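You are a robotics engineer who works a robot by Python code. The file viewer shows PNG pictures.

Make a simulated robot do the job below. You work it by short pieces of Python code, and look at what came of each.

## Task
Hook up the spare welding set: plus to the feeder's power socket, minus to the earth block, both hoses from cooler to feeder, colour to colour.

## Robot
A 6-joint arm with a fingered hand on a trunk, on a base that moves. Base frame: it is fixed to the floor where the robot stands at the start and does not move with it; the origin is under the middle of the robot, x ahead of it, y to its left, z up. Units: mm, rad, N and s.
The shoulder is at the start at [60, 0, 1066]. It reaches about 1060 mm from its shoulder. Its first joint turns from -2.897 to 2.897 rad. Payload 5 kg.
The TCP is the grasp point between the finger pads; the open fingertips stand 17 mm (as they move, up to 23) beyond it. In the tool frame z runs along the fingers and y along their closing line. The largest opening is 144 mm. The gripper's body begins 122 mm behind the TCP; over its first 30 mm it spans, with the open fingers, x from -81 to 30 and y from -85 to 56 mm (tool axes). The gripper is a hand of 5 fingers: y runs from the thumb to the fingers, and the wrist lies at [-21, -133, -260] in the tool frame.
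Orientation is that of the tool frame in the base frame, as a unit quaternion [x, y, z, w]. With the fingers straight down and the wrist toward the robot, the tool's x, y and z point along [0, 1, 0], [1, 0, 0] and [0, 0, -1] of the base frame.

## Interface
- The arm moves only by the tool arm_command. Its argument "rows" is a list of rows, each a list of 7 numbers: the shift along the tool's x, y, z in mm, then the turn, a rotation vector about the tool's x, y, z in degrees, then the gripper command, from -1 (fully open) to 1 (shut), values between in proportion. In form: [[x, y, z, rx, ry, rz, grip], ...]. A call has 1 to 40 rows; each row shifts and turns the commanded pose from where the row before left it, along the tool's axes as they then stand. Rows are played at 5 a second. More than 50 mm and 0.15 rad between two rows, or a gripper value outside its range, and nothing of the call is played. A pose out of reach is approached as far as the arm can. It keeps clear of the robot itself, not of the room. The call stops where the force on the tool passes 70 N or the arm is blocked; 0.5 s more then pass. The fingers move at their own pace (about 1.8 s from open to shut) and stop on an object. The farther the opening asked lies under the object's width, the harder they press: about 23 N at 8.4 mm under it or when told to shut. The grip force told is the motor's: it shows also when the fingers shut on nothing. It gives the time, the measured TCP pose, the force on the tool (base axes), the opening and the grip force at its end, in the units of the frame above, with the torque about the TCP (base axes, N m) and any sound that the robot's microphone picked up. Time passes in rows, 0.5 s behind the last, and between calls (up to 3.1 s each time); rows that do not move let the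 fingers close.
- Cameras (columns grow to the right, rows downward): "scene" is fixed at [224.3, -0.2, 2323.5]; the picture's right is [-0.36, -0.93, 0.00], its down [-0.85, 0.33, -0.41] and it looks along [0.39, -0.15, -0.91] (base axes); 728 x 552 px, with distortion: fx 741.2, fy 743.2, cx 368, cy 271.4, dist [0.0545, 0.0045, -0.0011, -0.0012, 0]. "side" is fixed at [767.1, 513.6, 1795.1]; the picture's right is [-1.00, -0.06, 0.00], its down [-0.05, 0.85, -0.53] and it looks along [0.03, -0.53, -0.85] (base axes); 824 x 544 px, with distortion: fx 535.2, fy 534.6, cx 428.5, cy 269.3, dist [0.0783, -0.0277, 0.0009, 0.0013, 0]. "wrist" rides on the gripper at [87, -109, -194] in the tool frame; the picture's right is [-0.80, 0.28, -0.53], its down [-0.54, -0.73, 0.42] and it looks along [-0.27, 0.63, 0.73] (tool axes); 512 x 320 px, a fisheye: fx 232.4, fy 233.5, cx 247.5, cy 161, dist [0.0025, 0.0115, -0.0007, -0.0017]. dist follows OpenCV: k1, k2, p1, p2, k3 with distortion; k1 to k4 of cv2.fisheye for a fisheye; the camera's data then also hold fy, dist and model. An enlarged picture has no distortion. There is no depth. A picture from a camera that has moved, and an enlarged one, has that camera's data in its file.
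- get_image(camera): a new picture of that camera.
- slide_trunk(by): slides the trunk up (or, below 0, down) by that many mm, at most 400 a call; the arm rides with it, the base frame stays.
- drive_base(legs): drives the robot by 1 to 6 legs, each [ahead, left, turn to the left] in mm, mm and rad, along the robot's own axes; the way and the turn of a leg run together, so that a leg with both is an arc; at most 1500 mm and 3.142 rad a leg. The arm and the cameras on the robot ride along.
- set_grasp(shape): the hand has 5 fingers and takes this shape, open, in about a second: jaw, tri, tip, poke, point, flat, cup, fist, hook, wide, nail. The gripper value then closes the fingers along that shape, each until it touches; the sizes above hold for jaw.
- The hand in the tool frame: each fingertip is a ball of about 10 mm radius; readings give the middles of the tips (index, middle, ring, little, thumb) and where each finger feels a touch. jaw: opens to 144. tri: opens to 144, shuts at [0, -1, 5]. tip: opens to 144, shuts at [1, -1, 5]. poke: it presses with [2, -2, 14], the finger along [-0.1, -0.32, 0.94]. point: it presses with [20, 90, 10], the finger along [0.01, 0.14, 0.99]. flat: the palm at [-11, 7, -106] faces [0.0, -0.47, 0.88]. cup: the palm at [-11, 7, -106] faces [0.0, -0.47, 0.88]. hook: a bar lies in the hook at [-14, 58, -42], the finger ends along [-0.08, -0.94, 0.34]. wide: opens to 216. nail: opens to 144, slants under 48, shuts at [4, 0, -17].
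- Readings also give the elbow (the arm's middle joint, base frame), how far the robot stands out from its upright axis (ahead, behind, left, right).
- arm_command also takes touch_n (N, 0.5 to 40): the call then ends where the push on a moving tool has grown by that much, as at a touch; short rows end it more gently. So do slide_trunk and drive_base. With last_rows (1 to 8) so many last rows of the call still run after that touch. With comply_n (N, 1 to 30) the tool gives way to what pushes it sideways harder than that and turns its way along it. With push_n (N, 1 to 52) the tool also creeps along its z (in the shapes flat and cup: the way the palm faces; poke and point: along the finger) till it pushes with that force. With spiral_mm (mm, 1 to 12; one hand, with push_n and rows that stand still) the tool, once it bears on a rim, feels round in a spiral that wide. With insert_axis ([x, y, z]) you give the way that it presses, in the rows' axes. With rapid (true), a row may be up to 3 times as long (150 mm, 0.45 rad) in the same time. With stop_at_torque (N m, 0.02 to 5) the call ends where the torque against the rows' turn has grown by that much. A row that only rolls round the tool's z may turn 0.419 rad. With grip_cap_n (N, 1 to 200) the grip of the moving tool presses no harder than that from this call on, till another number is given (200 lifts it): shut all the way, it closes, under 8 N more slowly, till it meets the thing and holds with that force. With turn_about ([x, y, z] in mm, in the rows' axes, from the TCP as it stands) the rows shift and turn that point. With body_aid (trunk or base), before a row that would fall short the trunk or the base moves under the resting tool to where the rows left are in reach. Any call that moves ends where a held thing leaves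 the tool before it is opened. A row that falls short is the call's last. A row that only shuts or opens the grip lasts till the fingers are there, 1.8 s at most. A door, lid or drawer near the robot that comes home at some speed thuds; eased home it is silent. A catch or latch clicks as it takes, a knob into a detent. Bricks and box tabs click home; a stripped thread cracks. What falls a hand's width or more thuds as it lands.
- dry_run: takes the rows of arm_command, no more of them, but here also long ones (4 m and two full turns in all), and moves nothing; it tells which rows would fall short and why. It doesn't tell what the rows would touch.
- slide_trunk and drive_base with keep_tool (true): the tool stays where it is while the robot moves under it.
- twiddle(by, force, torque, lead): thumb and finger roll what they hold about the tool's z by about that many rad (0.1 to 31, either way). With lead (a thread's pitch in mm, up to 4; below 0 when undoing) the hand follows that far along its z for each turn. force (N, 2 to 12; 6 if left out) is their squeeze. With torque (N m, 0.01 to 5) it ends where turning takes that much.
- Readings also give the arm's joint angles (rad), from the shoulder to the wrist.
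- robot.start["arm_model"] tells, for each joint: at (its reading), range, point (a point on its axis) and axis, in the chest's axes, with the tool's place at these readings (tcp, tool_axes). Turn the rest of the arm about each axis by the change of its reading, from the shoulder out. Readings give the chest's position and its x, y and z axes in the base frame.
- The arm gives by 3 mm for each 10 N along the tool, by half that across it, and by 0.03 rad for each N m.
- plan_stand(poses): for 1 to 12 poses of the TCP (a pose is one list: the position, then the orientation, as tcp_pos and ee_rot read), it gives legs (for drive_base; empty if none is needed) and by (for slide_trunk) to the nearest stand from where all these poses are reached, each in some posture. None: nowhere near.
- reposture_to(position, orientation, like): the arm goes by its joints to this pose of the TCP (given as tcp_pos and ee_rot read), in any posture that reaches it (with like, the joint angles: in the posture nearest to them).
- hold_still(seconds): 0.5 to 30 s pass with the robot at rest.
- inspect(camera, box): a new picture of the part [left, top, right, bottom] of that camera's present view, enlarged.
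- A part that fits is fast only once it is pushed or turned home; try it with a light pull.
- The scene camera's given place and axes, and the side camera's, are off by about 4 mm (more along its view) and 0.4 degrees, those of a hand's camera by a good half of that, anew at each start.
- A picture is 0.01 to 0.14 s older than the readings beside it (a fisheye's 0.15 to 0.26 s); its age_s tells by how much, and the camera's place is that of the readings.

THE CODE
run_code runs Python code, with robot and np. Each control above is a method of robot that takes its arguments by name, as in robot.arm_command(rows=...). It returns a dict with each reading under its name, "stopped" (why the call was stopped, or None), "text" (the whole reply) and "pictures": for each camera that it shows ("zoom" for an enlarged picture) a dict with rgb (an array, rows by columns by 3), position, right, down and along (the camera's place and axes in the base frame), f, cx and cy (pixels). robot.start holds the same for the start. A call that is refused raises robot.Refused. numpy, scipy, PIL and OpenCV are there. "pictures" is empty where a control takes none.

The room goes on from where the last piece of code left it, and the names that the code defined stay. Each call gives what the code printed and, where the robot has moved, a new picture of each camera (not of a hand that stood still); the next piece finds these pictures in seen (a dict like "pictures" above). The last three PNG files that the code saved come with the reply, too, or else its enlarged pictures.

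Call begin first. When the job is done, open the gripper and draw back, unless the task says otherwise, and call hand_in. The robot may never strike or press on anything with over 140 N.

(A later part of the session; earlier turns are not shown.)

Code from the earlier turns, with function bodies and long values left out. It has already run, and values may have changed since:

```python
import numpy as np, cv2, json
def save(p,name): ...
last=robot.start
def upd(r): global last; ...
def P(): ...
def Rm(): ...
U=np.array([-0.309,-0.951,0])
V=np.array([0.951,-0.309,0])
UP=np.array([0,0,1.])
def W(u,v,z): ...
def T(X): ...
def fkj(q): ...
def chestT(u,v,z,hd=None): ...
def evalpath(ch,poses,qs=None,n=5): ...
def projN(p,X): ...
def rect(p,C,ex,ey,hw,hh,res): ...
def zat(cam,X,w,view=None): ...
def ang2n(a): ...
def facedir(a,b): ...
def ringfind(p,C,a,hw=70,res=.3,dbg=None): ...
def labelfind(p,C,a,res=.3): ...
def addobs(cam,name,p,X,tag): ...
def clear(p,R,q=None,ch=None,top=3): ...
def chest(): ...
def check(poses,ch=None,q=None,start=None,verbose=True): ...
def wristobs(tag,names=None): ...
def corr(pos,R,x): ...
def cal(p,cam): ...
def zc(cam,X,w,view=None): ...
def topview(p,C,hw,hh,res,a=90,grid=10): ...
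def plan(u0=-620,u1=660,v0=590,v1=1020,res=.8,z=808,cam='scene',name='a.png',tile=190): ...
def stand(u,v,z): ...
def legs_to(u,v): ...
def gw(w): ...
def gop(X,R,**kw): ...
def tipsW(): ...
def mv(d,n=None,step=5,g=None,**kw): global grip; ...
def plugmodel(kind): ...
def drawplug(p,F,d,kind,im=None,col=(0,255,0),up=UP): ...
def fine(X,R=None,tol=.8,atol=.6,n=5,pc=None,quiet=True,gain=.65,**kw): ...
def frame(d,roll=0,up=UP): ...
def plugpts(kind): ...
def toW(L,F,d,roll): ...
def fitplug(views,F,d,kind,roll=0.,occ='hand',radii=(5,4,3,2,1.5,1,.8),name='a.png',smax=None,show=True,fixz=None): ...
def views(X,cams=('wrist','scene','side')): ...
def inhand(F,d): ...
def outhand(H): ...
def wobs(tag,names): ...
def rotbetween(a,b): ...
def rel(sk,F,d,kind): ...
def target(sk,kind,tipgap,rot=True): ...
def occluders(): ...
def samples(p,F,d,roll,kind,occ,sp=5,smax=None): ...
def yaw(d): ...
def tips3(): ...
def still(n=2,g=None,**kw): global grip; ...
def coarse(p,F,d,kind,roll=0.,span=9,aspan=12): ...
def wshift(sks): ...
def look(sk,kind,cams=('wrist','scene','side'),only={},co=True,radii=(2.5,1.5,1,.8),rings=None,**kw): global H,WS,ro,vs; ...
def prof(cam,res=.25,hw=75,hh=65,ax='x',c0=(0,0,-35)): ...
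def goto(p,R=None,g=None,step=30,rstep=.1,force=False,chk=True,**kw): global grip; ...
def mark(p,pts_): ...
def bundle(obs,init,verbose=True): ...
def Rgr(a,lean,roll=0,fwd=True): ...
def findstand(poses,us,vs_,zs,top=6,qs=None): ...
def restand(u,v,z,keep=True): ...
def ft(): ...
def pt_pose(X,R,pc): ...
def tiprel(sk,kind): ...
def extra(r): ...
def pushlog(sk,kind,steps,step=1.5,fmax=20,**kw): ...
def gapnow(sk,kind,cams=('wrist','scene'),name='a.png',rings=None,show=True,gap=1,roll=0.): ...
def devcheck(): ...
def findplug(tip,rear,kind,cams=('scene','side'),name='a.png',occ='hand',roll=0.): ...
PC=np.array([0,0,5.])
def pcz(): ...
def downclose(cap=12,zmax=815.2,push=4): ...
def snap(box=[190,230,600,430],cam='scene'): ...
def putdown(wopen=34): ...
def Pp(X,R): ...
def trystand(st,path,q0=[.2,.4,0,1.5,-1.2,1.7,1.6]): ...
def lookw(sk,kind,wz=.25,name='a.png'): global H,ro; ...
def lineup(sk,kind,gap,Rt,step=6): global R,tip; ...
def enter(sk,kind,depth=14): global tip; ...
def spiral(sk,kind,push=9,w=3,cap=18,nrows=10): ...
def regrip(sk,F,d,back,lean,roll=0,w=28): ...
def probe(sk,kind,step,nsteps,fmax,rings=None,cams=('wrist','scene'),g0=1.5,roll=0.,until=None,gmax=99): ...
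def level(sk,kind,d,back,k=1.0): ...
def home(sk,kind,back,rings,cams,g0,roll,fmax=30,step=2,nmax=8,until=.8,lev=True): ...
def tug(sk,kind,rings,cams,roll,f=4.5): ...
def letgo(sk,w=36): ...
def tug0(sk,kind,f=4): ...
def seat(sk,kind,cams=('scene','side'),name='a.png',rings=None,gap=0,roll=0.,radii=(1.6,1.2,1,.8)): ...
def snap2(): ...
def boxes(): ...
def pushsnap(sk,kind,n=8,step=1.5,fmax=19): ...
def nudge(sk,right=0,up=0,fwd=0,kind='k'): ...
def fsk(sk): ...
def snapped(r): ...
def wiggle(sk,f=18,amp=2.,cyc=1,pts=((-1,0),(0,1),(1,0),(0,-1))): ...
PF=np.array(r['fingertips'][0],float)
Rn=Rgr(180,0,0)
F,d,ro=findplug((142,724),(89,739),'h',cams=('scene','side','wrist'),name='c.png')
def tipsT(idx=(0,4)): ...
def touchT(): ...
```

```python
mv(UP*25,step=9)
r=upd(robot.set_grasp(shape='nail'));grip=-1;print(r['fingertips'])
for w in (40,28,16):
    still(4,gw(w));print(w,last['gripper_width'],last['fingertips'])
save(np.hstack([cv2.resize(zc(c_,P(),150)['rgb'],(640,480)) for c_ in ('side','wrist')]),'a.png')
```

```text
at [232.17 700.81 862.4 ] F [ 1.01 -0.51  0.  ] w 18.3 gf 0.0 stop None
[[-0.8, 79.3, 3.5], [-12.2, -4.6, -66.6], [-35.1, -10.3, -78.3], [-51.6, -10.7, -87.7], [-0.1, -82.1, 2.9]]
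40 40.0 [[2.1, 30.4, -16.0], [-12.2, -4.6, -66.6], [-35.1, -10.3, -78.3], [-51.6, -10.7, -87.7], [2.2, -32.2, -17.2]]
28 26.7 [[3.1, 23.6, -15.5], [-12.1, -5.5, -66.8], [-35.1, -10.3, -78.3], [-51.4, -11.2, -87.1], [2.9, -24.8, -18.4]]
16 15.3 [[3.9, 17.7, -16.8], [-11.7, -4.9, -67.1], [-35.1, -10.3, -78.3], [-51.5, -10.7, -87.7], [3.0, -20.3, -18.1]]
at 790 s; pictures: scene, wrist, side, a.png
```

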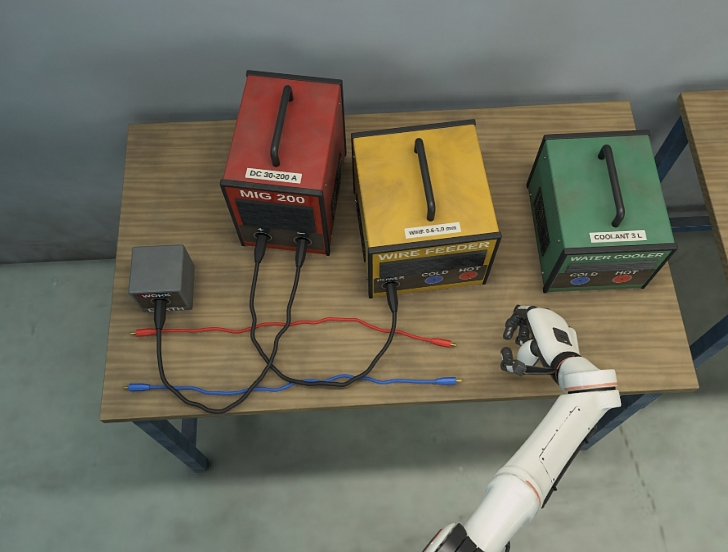

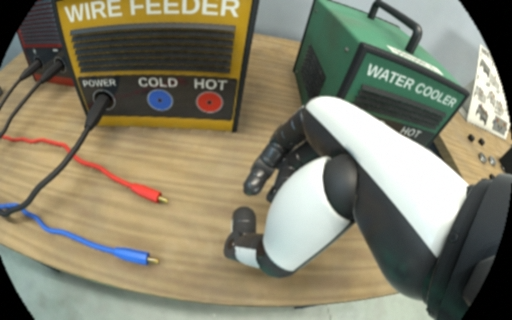

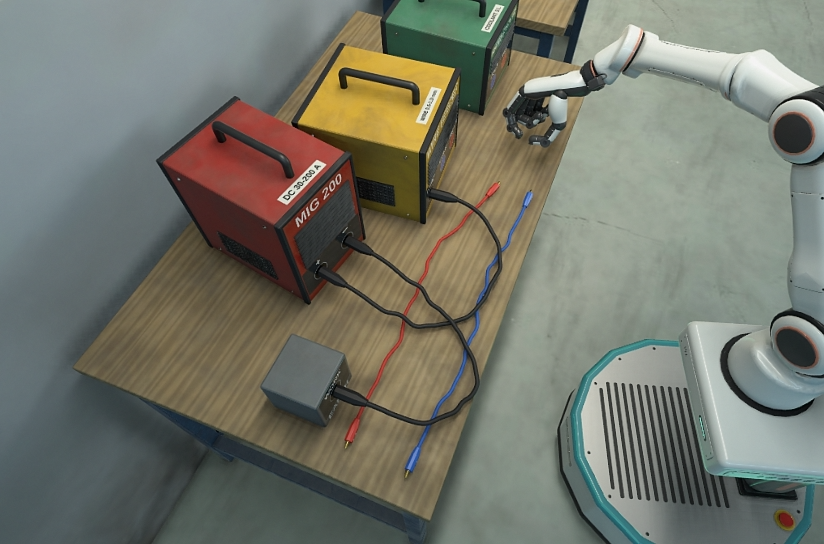

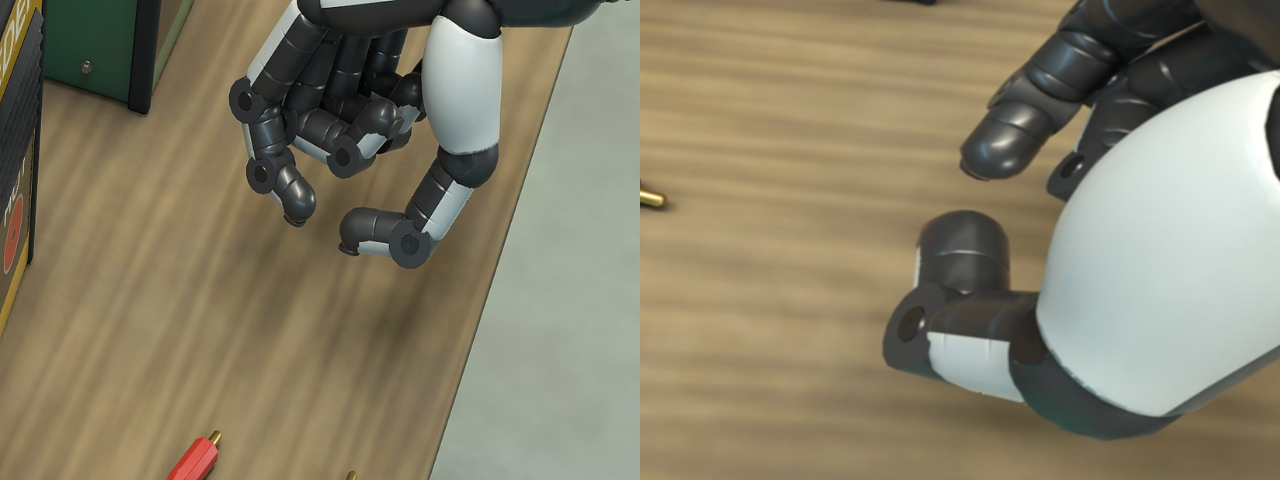

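```python
PC0=PC.copy();PC=np.array([3.5,-1,-17.])
for lean in (25,12,0):
    Rt=Rgr(165,lean,0)
    gop(W(230,700,830),Rt,g=gw(18),step=20)
    r=mv(-UP*26,step=2,touch_n=2);print(lean,tipsT(),touchT())
    r=still(3,push_n=4);print('  push',tipsT(),touchT(),last['gripper_width'])
    if lean==25: im=np.hstack([cv2.resize(zc(c_,P()+Rm()@PC,110)['rgb'],(640,480)) for c_ in ('side','wrist')])
    mv(UP*20,step=7)
save(im,'a.png')
```

```text
at [225.7  702.28 811.7 ] err [-0.65  0.36 -1.41] aerr [0.18 0.14 0.04] F [ 0.7   0.44 -0.7 ] w 17.6 gf 0.1
at [225.5  700.01 794.3 ] F [ 0.79 -0.48  1.9 ] w 18.0 gf 0.0 stop stopped in row 11: the force on the tool changed by as much as was asked; the commanded pose now lies on the row's line, as far along as the tool got
25 [array([234.1, 716.9, 810.6]), array([225. , 679.1, 811.9])] [(4, array([226.3, 684.4, 800.1]), [-1.9, -14.9, -7.3])]
  push [array([233.7, 717.1, 810.3]), array([224.6, 679.3, 811.6])] [(0, array([233.5, 710.2, 798.9]), [-2.9, 11.8, -6.7]), (4, array([226.1, 681.8, 799.6]), [-2.8, -17.5, -7.5])] 18.1
at [225.37 700.39 811.7 ] F [ 1.21  0.5  -0.7 ] w 17.7 gf 0.0 stop None
at [229.92 699.66 814.  ] err [-0.2  -1.25  1.36] aerr [-0.28  0.27 -0.28] F [ 0.63 -0.32  0.2 ] w 17.7 gf 0.1
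at [228.53 699.73 793.3 ] F [0.41 0.03 1.1 ] w 17.8 gf 0.0 stop stopped in row 12: the force on the tool changed by as much as was asked; the commanded pose now lies on the row's line, as far along as the tool got
12 [array([233.6, 717.7, 809.9]), array([224.1, 680. , 811.7])] [(0, array([235.5, 710.1, 799.6]), [-2.5, 11.8, -7.1]), (4, array([229.6, 687.8, 799.8]), [-2.7, -11.3, -7.2])]
  push [array([234.2, 720.5, 809.9]), array([224.6, 681.2, 811.6])] [(0, array([235.2, 712.4, 798.8]), [-1.6, 12.7, -6.2]), (4, array([230.3, 689.1, 798.7]), [-3.0, -11.1, -6.2])] 18.8
at [228.71 702.1  810.8 ] F [-0.67 -0.22  0.1 ] w 17.6 gf 0.1 stop None
at [235.23 699.81 812.2 ] err [ 1.62 -0.17 -0.8 ] aerr [-0.07 -0.57  0.07] F [ 0.47 -1.11  0.4 ] w 17.6 gf 0.2
at [233.62 699.6  795.  ] F [0.79 0.15 0.3 ] w 18.7 gf 0.0 stop stopped in row 11: the force on the tool changed by as much as was asked; the commanded pose now lies on the row's line, as far along as the tool got
0 [array([234.9, 720.4, 810.8]), array([224.7, 679.9, 811.4])] [(0, array([228.1, 715.6, 800.7]), [9.4, 14.1, -5.8])]
  push [array([235. , 719.4, 810.2]), array([225.9, 679.9, 813. ])] [(0, array([228.7, 715.4, 801.4]), [8.8, 13.5, -6.5])] 18.6
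at [234.15 698.3  812.5 ] F [0.82 0.06 1.2 ] w 19.7 gf 0.0 stop None
at 807 s; pictures: scene, wrist, side, a.png
```

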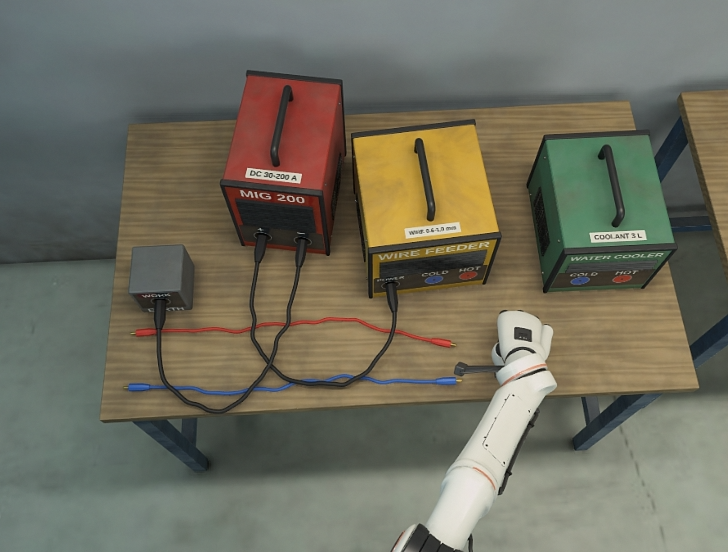

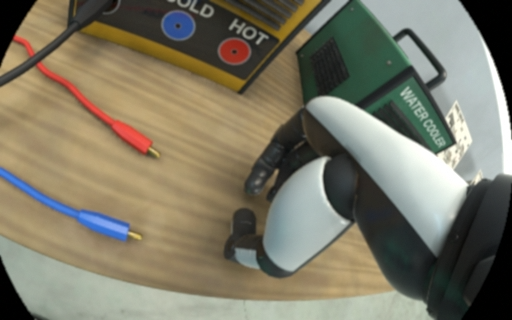

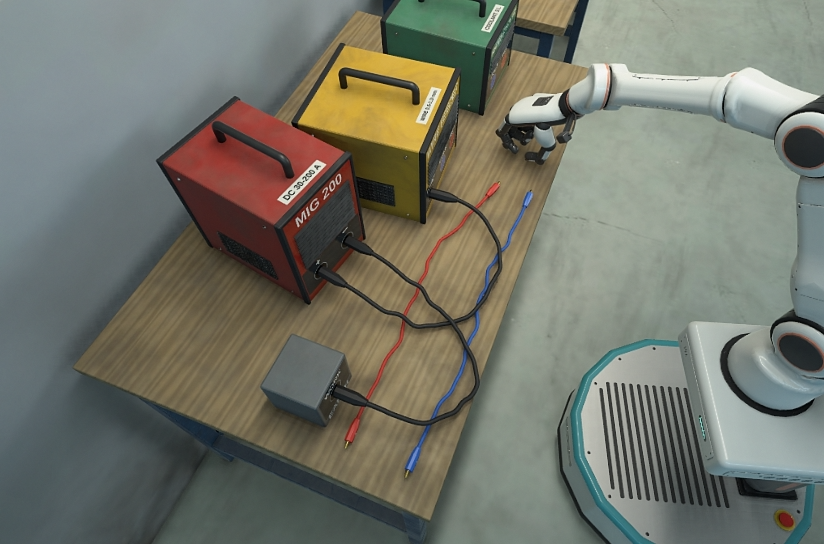

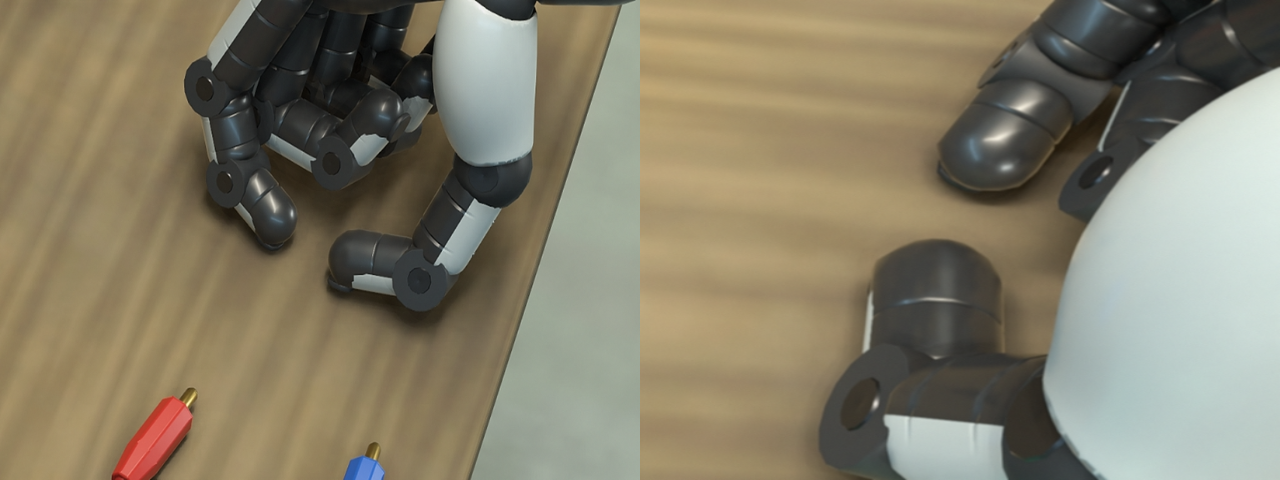

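```python
mv(UP*30,step=10)
S=robot.get_image(camera='scene')['pictures']['scene']
F,d,ro=findplug((142,724),(89,739),'h',cams=('scene','side'),name='c.png')
Rp=Rgr(yaw(d)+180,3,0);Xp=F-d*19
gop(Xp+UP*45,Rp,g=gw(30));fine(Xp+UP*22,Rp,n=3)
upd(robot.hold_still(seconds=.5))
print(tipsT(),T(Xp))
v=zc('wrist',F-d*15,110);save(v,'a.png')
```

```text
at [235.48 698.73 841.  ] F [ 0.22 -0.35  0.5 ] w 19.7 gf 0.1 stop None
fit F [128.85 726.06 806.92] yaw -16.0 pitch -2.8 roll 1.6 good 0.86
at [111.99 731.89 837.5 ] err [-1.4   0.35  1.82] aerr [-0.06 -0.12  0.38] F [-1.01 -0.12  0.6 ] w 29.9 gf 0.0
fine: err [-0.25 -0.55 -0.18] aerr [-0.06  0.05  0.39] F [0.44 0.25 0.  ] n 1
[array([117.8, 756.6, 828.4]), array([104.3, 705.2, 831.4])] [110.61 731.3  807.84]
at 811 s; pictures: scene, wrist, side, c.png, a.png
```

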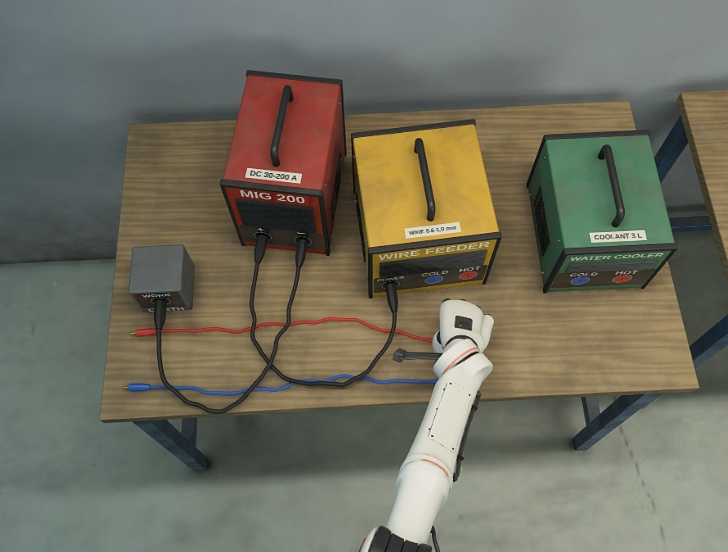

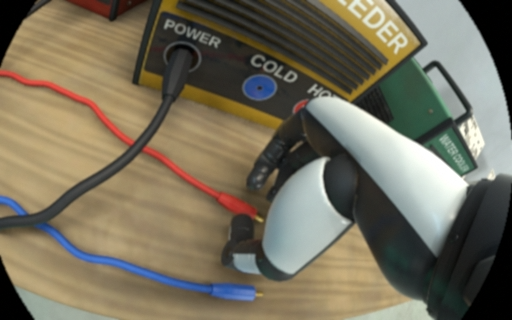

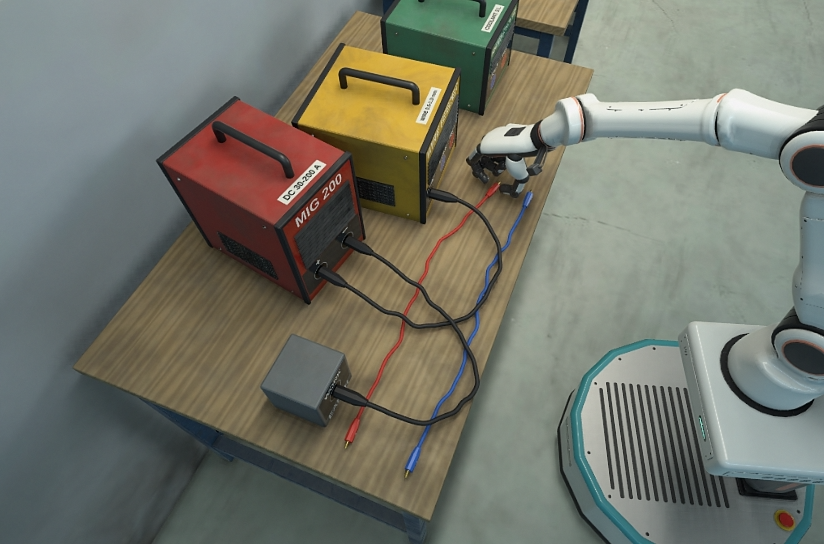

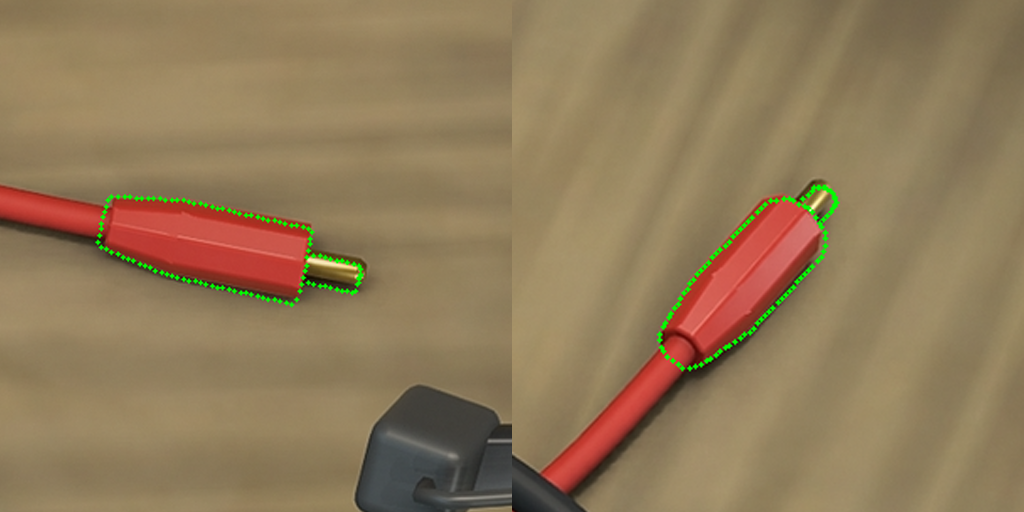

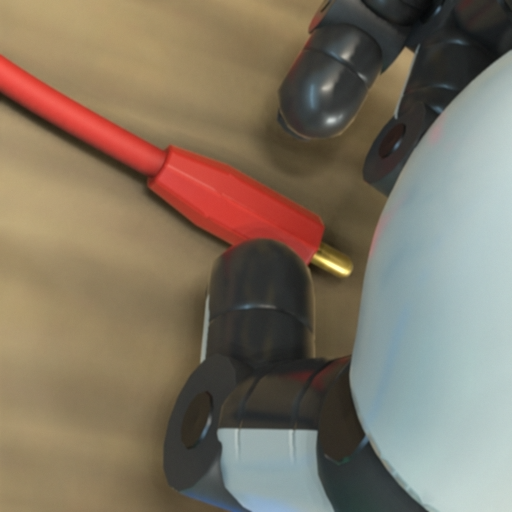

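```python
def naildown(cap=10,push=3,zmax=813):
    r=mv(-UP*(pcz()-805),step=2,touch_n=2);print(tipsT(),touchT())
    r=still(3,push_n=push);print('pinch z %.1f'%pcz(),tipsT())
    if pcz()>zmax: print('NOT DEEP');return False
    r=still(5,1.0,push_n=push,grip_cap_n=cap);print(tipsT(),touchT(),r['stopped'],'w',last['gripper_width'],'gf',last['grip_force']);return True
mv(V*1,step=1)
if naildown():
    i1=zc('wrist',P()+Rm()@PC,90)['rgb']
    mv(UP*12,step=3);ft()
    save(np.hstack([i1,zc('wrist',P()+Rm()@PC,90)['rgb'],cv2.resize(zc('side',P()+Rm()@PC,100)['rgb'],(512,512))]),'a.png')
```

```text
at [113.46 733.21 812.2 ] F [2.09 0.68 0.1 ] w 29.9 gf 0.0 stop None
at [114.38 733.61 794.  ] F [0.1  0.03 1.4 ] w 30.0 gf 0.2 stop stopped in row 12: the force on the tool changed by as much as was asked; the commanded pose now lies on the row's line, as far along as the tool got
[array([120. , 758.8, 809.9]), array([105.5, 707.9, 812.9])] [(0, array([112.2, 755.4, 800.6]), [8.3, 20.4, -6.2])]
pinch z 811.1 [array([120. , 758.8, 809.8]), array([105.3, 707.8, 812.8])]
[array([114.8, 746.5, 809.6]), array([107.7, 716.5, 811.6])] [(0, array([112.1, 739.7, 808.1]), [5.0, 5.8, -14.7]), (4, array([109.9, 724.4, 809.6]), [3.1, -9.5, -16.4])] None w 10.1 gf 10.2
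at [113.71 733.08 803.7 ] F [-0.7  -0.12 -0.7 ] w 9.7 gf 9.9 stop None
   tips [[4.8, 13.1, -16.2], [-12.3, -2.7, -83.2], [3.1, -17.7, -18.4]] touch [[3.8, 5.5, -16.2], [3.9, -9.4, -17.5]] w 9.7 gf 9.9 F [-0.7  -0.12 -0.7 ] t 819.3
at 819 s; pictures: scene, wrist, side, a.png
```

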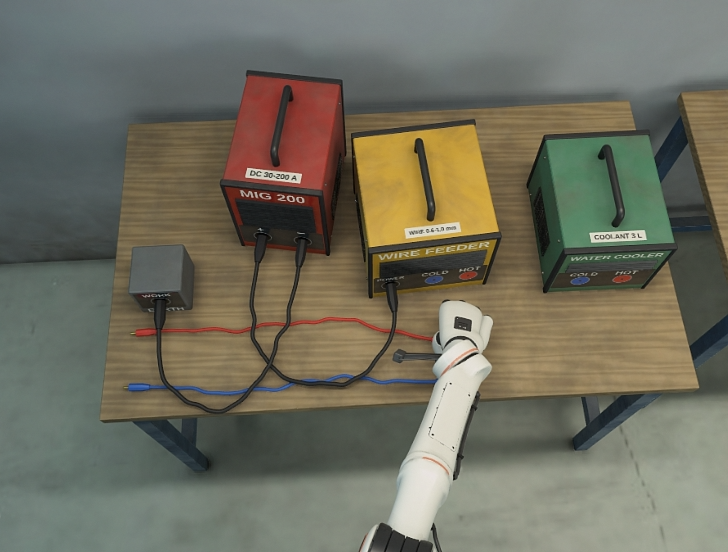

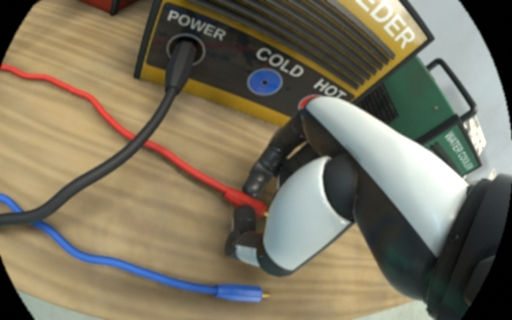

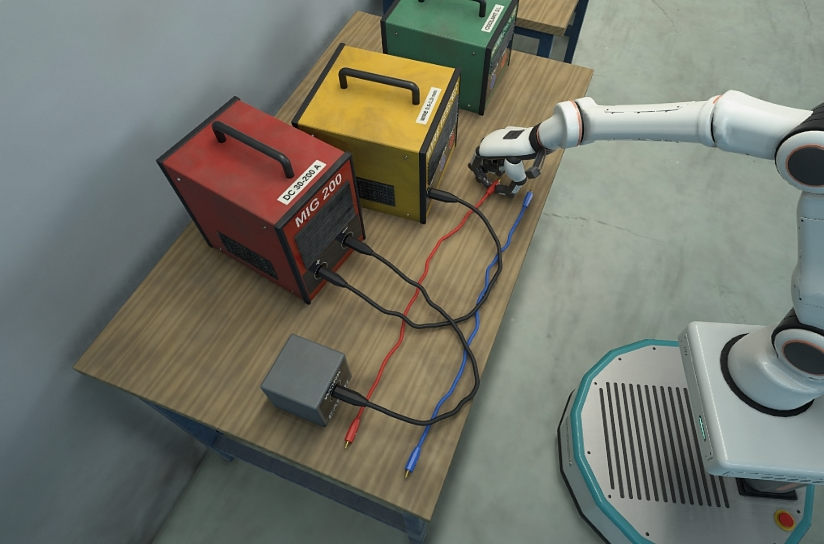

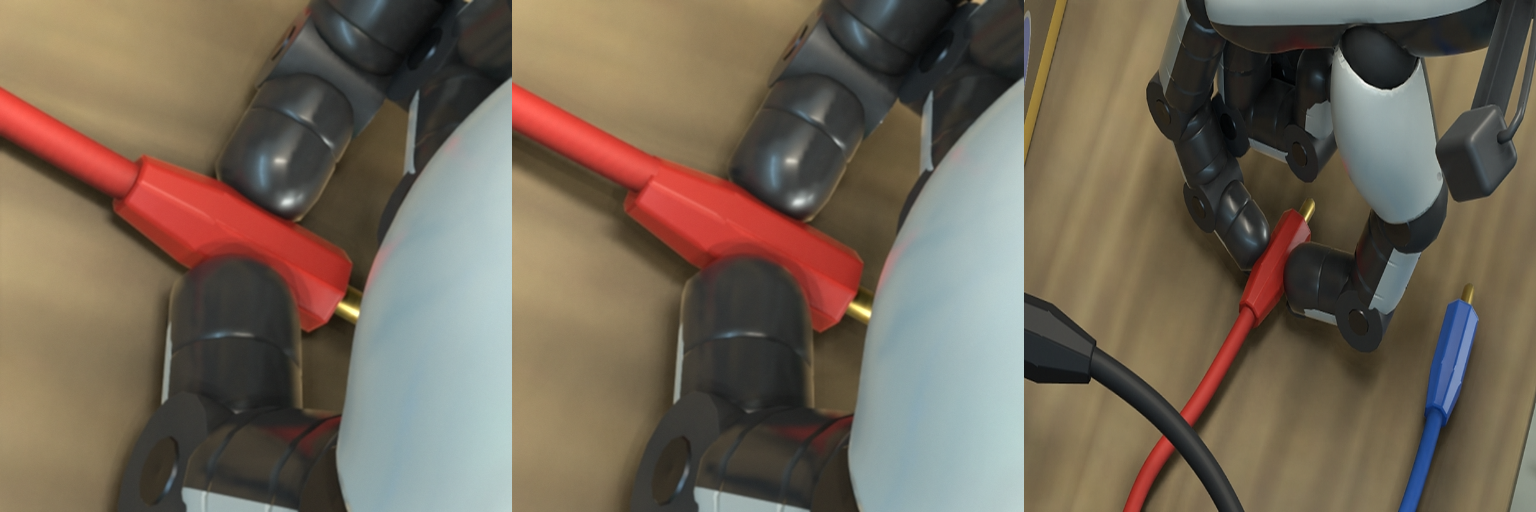

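```python
gop(W(135,730,826),Rgr(172,3,0),step=5,rstep=.04)
r=mv(U*130,step=6,touch_n=3);ft()
plan(-620,400,590,900,res=.65)
```

```text
at [137.72 730.05 809.1 ] err [ 0.02 -0.49  0.26] aerr [-0.04  0.15  0.01] F [-0.16 -0.16 -1.  ] w 9.6 gf 10.5
at [267.18 729.64 807.7 ] F [-0.35 -0.53  0.7 ] w 10.0 gf 10.2 stop None
   tips [[4.6, 13.3, -17.5], [-12.3, -2.7, -83.2], [3.6, -18.0, -17.3]] touch [[5.1, 5.8, -17.3], [3.7, -9.7, -16.8]] w 10.0 gf 10.2 F [-0.35 -0.53  0.7 ] t 826.1
at 826 s; pictures: scene, wrist, side, a.png
```

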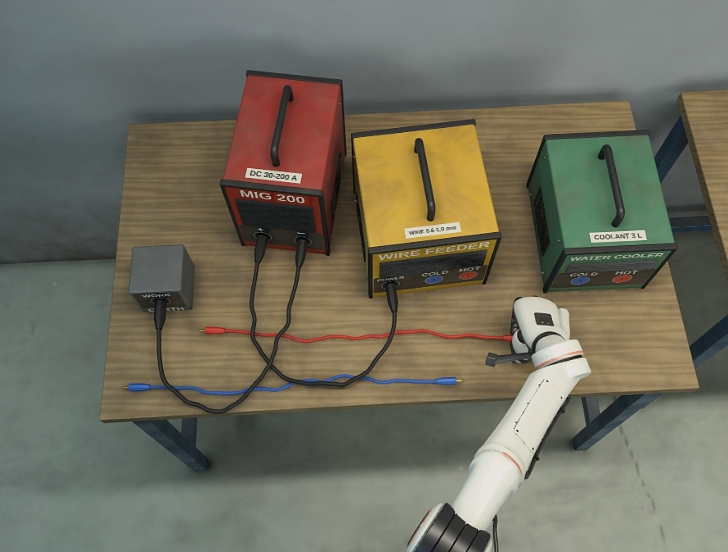

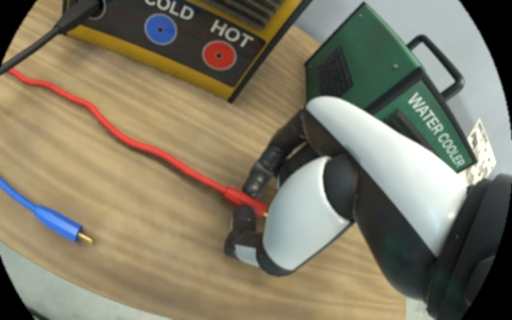

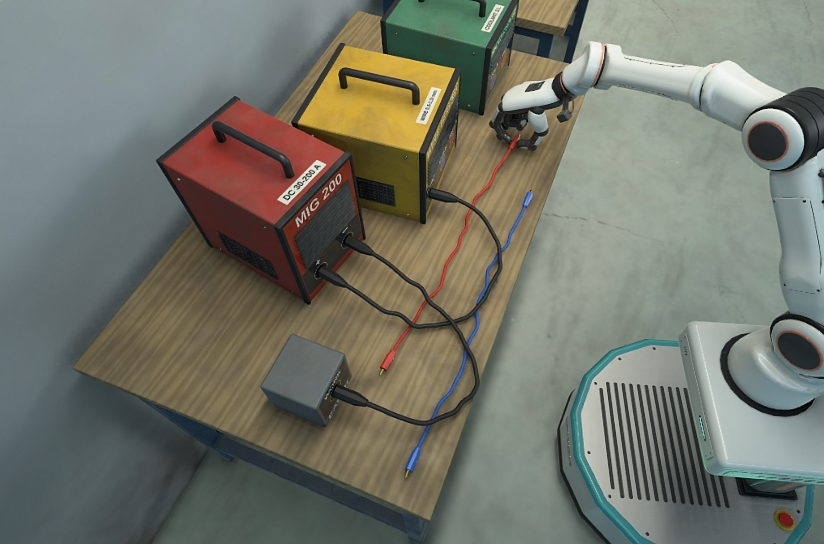

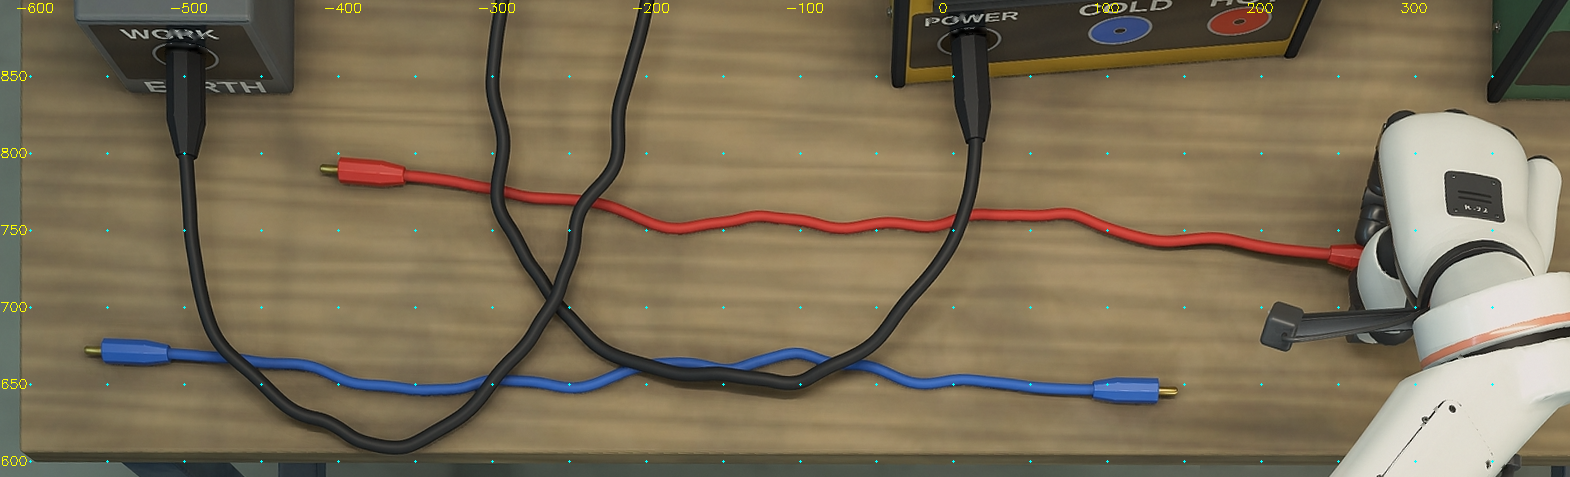

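```python
restand(150,40,None,keep=True);ft()
r=mv(U*80-V*15,step=6,touch_n=3);r=mv(U*110,step=6,touch_n=3);ft()
plan(-620,400,590,900,res=.65)
```

```text
base None
chest [150.02  38.55 953.2 ] tcp [269.09 727.95 807.1 ] [ 0.61  0.35  0.    1.83  0.31  0.4  -0.59]
   tips [[4.6, 13.3, -17.5], [-12.3, -2.7, -83.2], [2.9, -17.7, -18.5]] touch [[4.2, 5.9, -16.4], [3.0, -8.8, -15.5]] w 9.2 gf 10.0 F [-0.16 -0.47 -0.4 ] t 831.5
at [348.82 712.32 807.5 ] F [-1.1   0.48  0.2 ] w 9.2 gf 10.5 stop None
at [457.72 711.43 807.2 ] F [-1.14  0.26 -0.5 ] w 8.1 gf 9.9 stop None
   tips [[4.8, 12.8, -16.5], [-12.3, -2.7, -83.2], [2.9, -17.7, -18.5]] touch [[4.0, 6.4, -15.8], [2.4, -8.3, -15.9]] w 8.1 gf 9.9 F [-1.14  0.26 -0.5 ] t 840.1
at 840 s; pictures: scene, wrist, side, a.png
```

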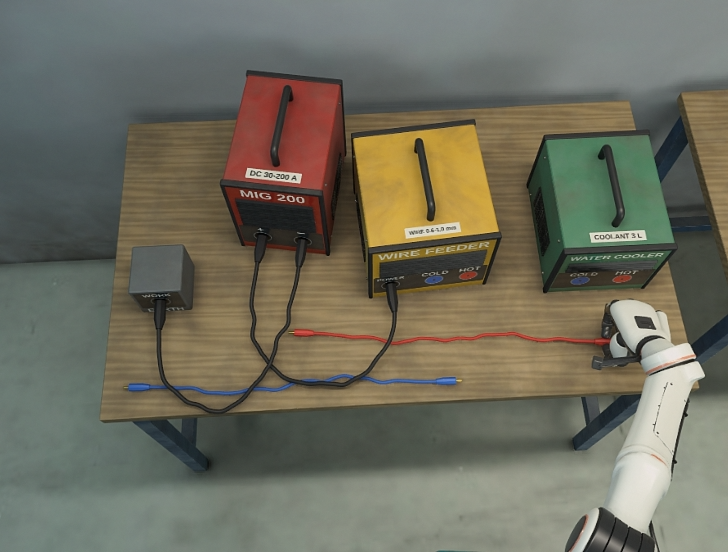

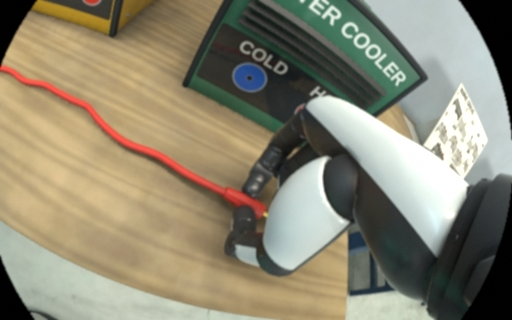

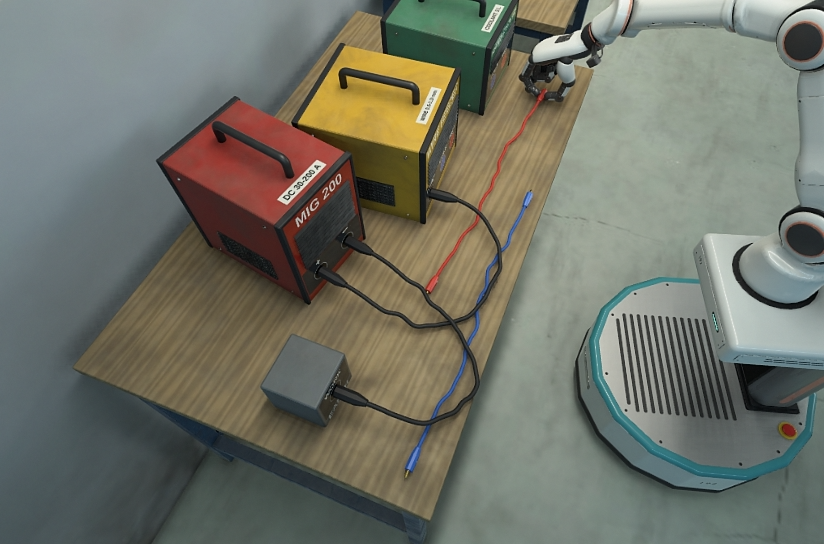

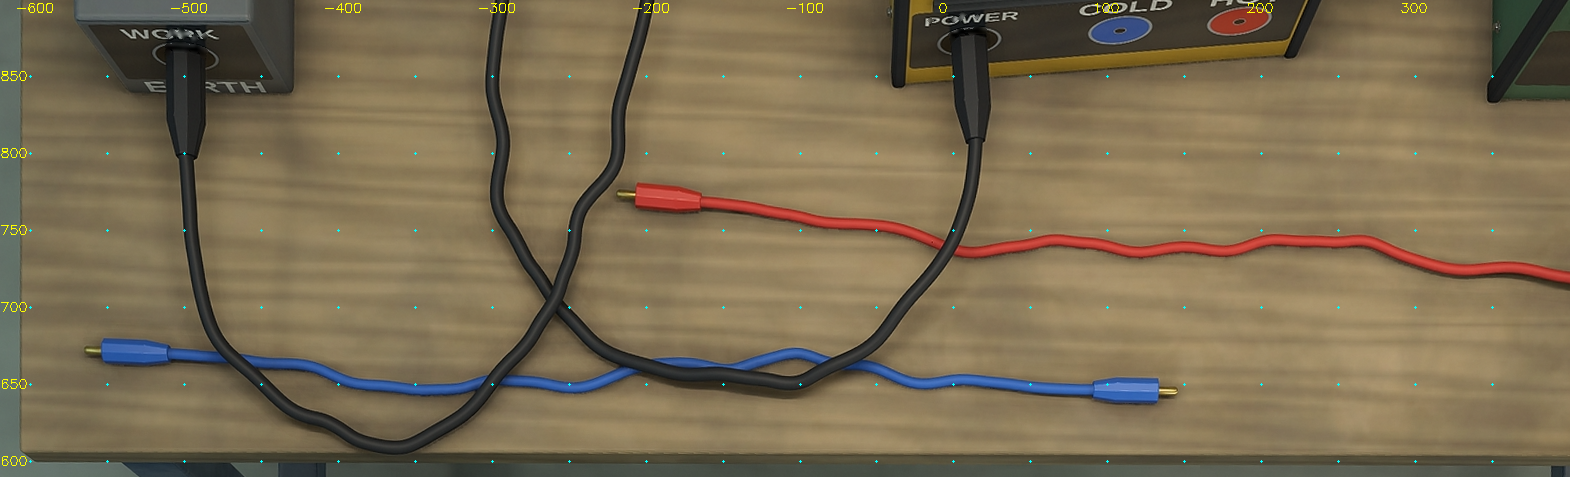

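```python
restand(300,40,None,keep=True)
r=mv(U*130-V*10,step=6,touch_n=3);ft()
wv=cal(robot.get_image(camera='wrist')['pictures']['wrist'],'wrist')
im=rect(wv,W(800,850,820),U,-V,300,350,1.)
for u in range(500,1100,100):
    for v in range(500,1200,100): cv2.circle(im,(int((u-500)),int((1200-v))),2,(0,255,255),-1)
    cv2.putText(im,str(u),(int((u-500))-15,12),0,.45,(255,255,0),1)
for v in range(500,1200,100): cv2.putText(im,str(v),(0,int((1200-v))+4),0,.45,(255,255,0),1)
save(im,'a.png')
```

```text
base None
chest [299.76  43.67 952.8 ] tcp [458.13 711.46 807.7 ] [ 0.69  0.34  0.    1.85  0.42  0.43 -0.77]
at [588.55 700.   808.1 ] F [-1.17  0.04  0.1 ] w 8.2 gf 10.1 stop None
   tips [[4.8, 12.8, -16.5], [-12.3, -2.7, -83.2], [2.9, -17.7, -18.5]] touch [[4.1, 6.3, -16.1], [2.9, -8.6, -15.8]] w 8.2 gf 10.1 F [-1.17  0.04  0.1 ] t 849.7
at 850 s; pictures: scene, wrist, side, a.png
```

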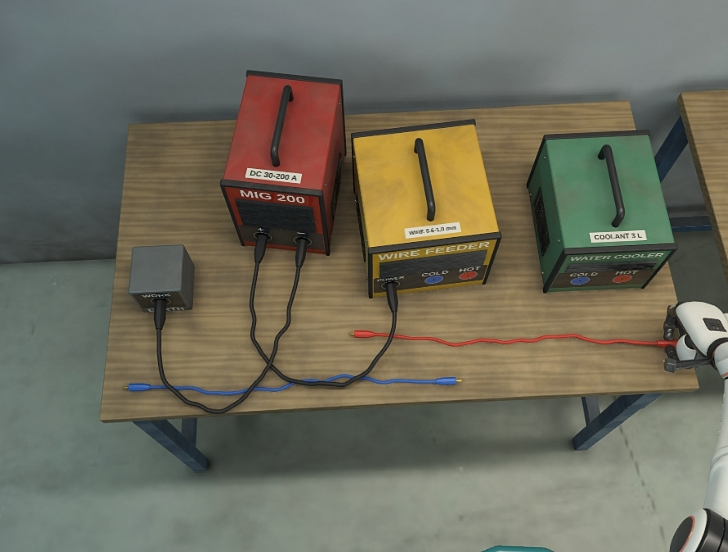

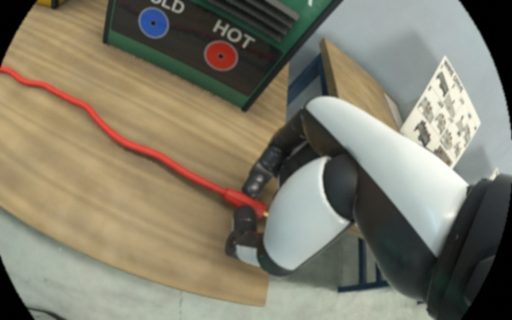

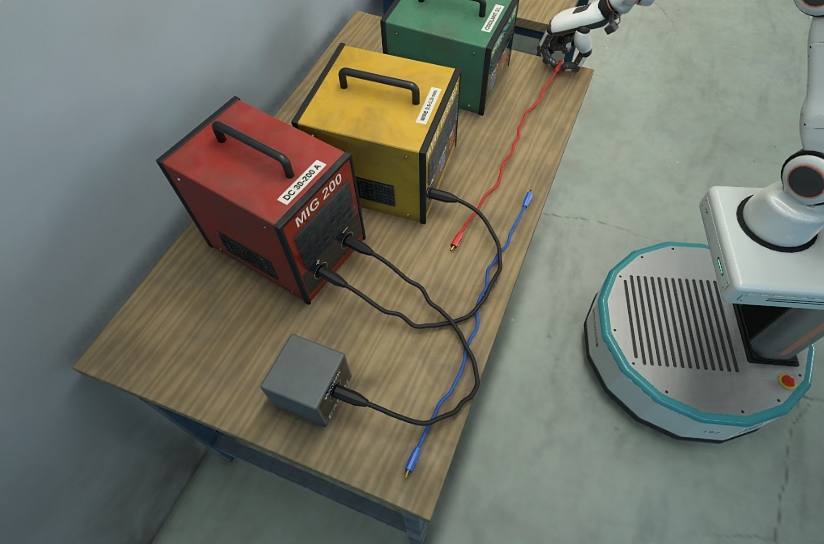

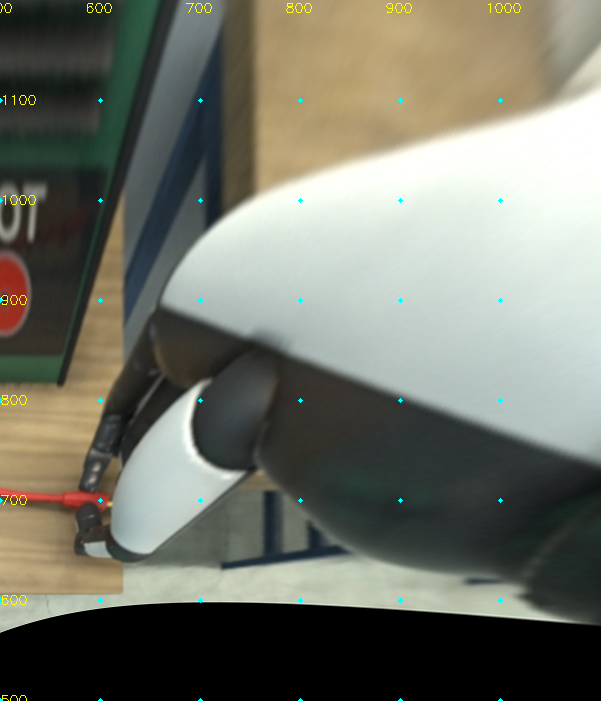

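```python
restand(400,40,None,keep=True)
r=mv(U*125-V*25+UP*8,step=6,touch_n=3);ft()
plan(-200,660,590,900,res=.6)
```

```text
base None
chest [399.64  42.06 954.  ] tcp [588.26 699.91 808.5 ] [ 0.75  0.35  0.    1.84  0.48  0.46 -0.89]
at [715.41 674.25 816.  ] F [-0.29 -0.09 -0.7 ] w 9.0 gf 10.1 stop None
   tips [[4.8, 12.8, -16.5], [-12.3, -2.7, -83.2], [2.6, -18.2, -18.2]] touch [[4.1, 6.4, -15.5], [3.1, -8.3, -15.1]] w 9.0 gf 10.1 F [-0.29 -0.09 -0.7 ] t 857.7
at 858 s; pictures: scene, wrist, side, a.png
```

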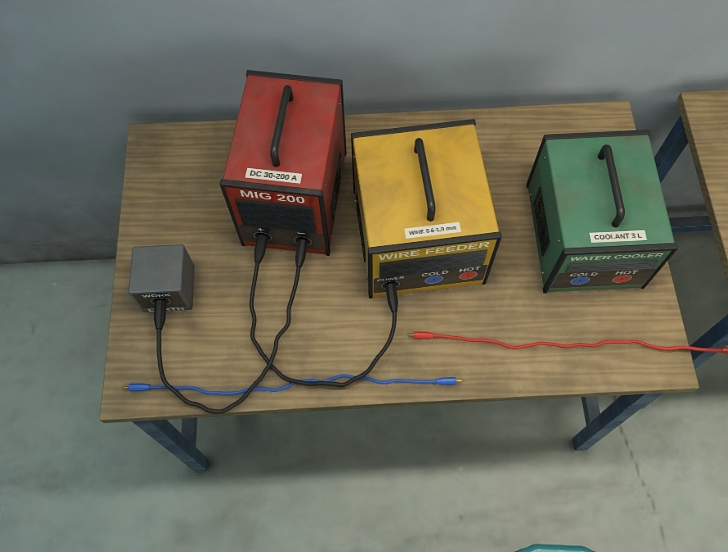

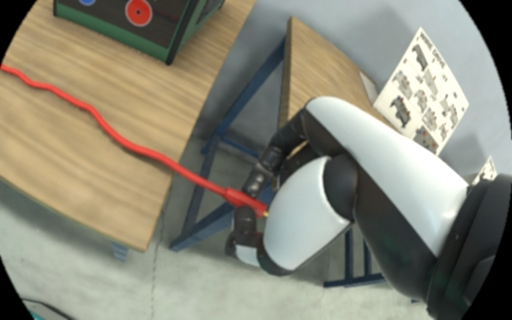

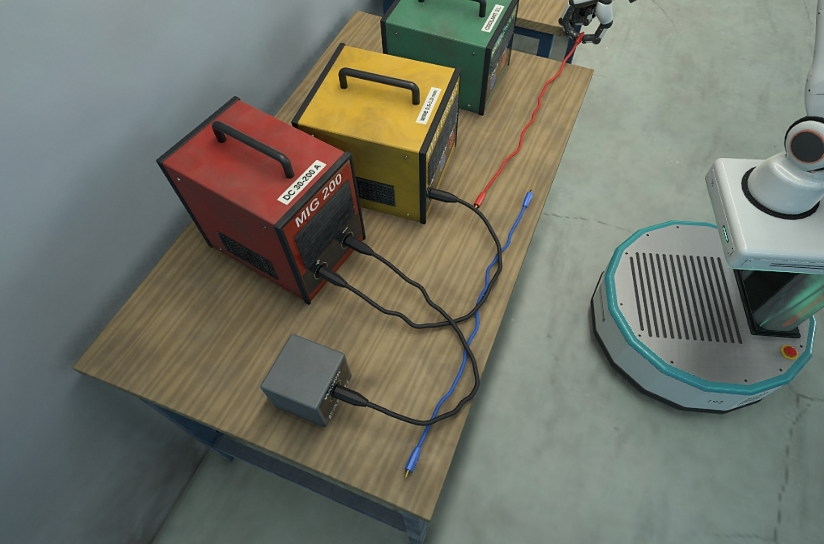

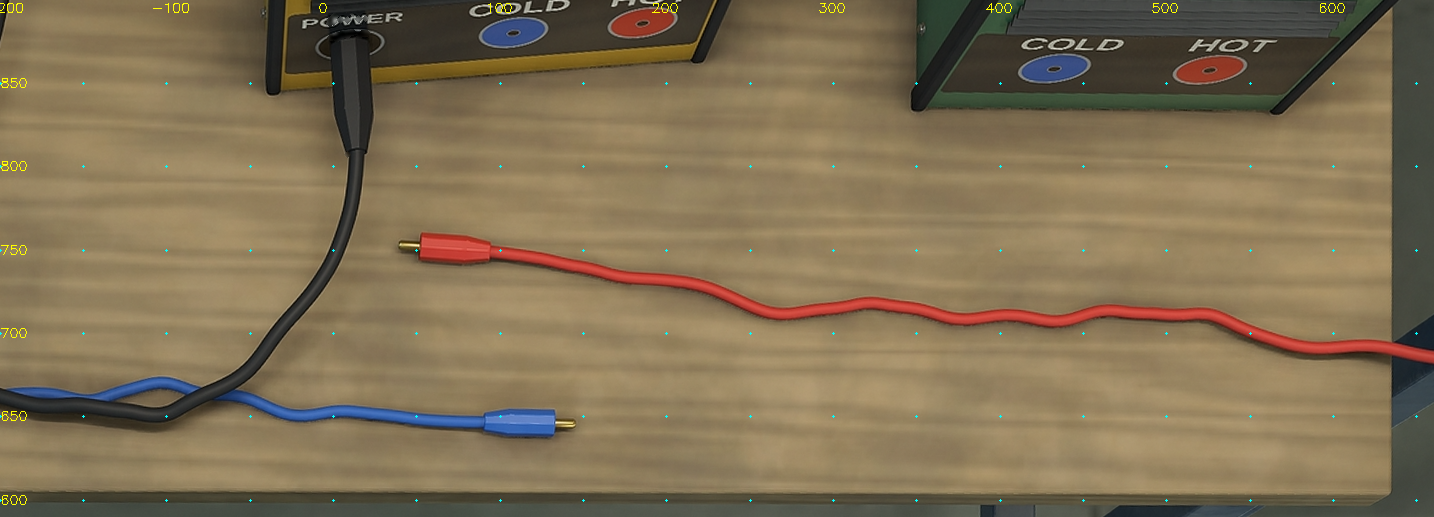

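```python
path=[Pp(W(700,690,832),Rgr(200,3,0)),Pp(W(665,710,832),Rgr(222,3,0)),Pp(W(620,720,830),Rgr(238,3,0))]
print(check(path))
for p,R_ in path: goto(p,R_,step=7,rstep=.06)
ft();plan(-100,660,520,900,res=.55)
```

```text
to [702. 692. 815.] smin 0.29 marg 0.90 err 0.1 (52, 'idxP', 'table') [ 1.    0.62  0.    1.41  0.44  1.1  -1.72]
  to [666. 712. 815.] smin 0.29 marg 0.98 err 0.0 (48, 'idxP', 'table') [ 0.94  0.76  0.    1.17  0.29  1.43 -2.02]
  to [620. 723. 813.] smin 0.26 marg 0.78 err 0.0 (43, 'thM', 'table') [ 0.87  0.83  0.    1.06  0.17  1.63 -2.23]
True
at [703.69 692.52 815.2 ] err [1.66 0.77 0.36] aerr [ 0.08 -0.06 -0.06] F [ 0.03  0.22 -0.5 ] w 9.0 gf 10.1
at [663.38 711.07 814.  ] err [-2.8  -1.33 -0.84] aerr [-0.06  0.23  0.18] F [-0.66  0.1   0.  ] w 9.0 gf 10.0
at [619.99 722.31 811.8 ] err [-0.47 -0.34 -1.04] aerr [-0.07 -0.35 -0.05] F [ 1.1  -0.48 -0.4 ] w 9.0 gf 9.4
   tips [[4.8, 12.8, -16.5], [-12.3, -2.7, -83.2], [2.6, -18.2, -18.2]] touch [[3.8, 6.3, -15.9], [2.4, -8.8, -15.8]] w 9.0 gf 9.4 F [ 1.1  -0.48 -0.4 ] t 863.7
at 864 s; pictures: scene, wrist, side, a.png
```

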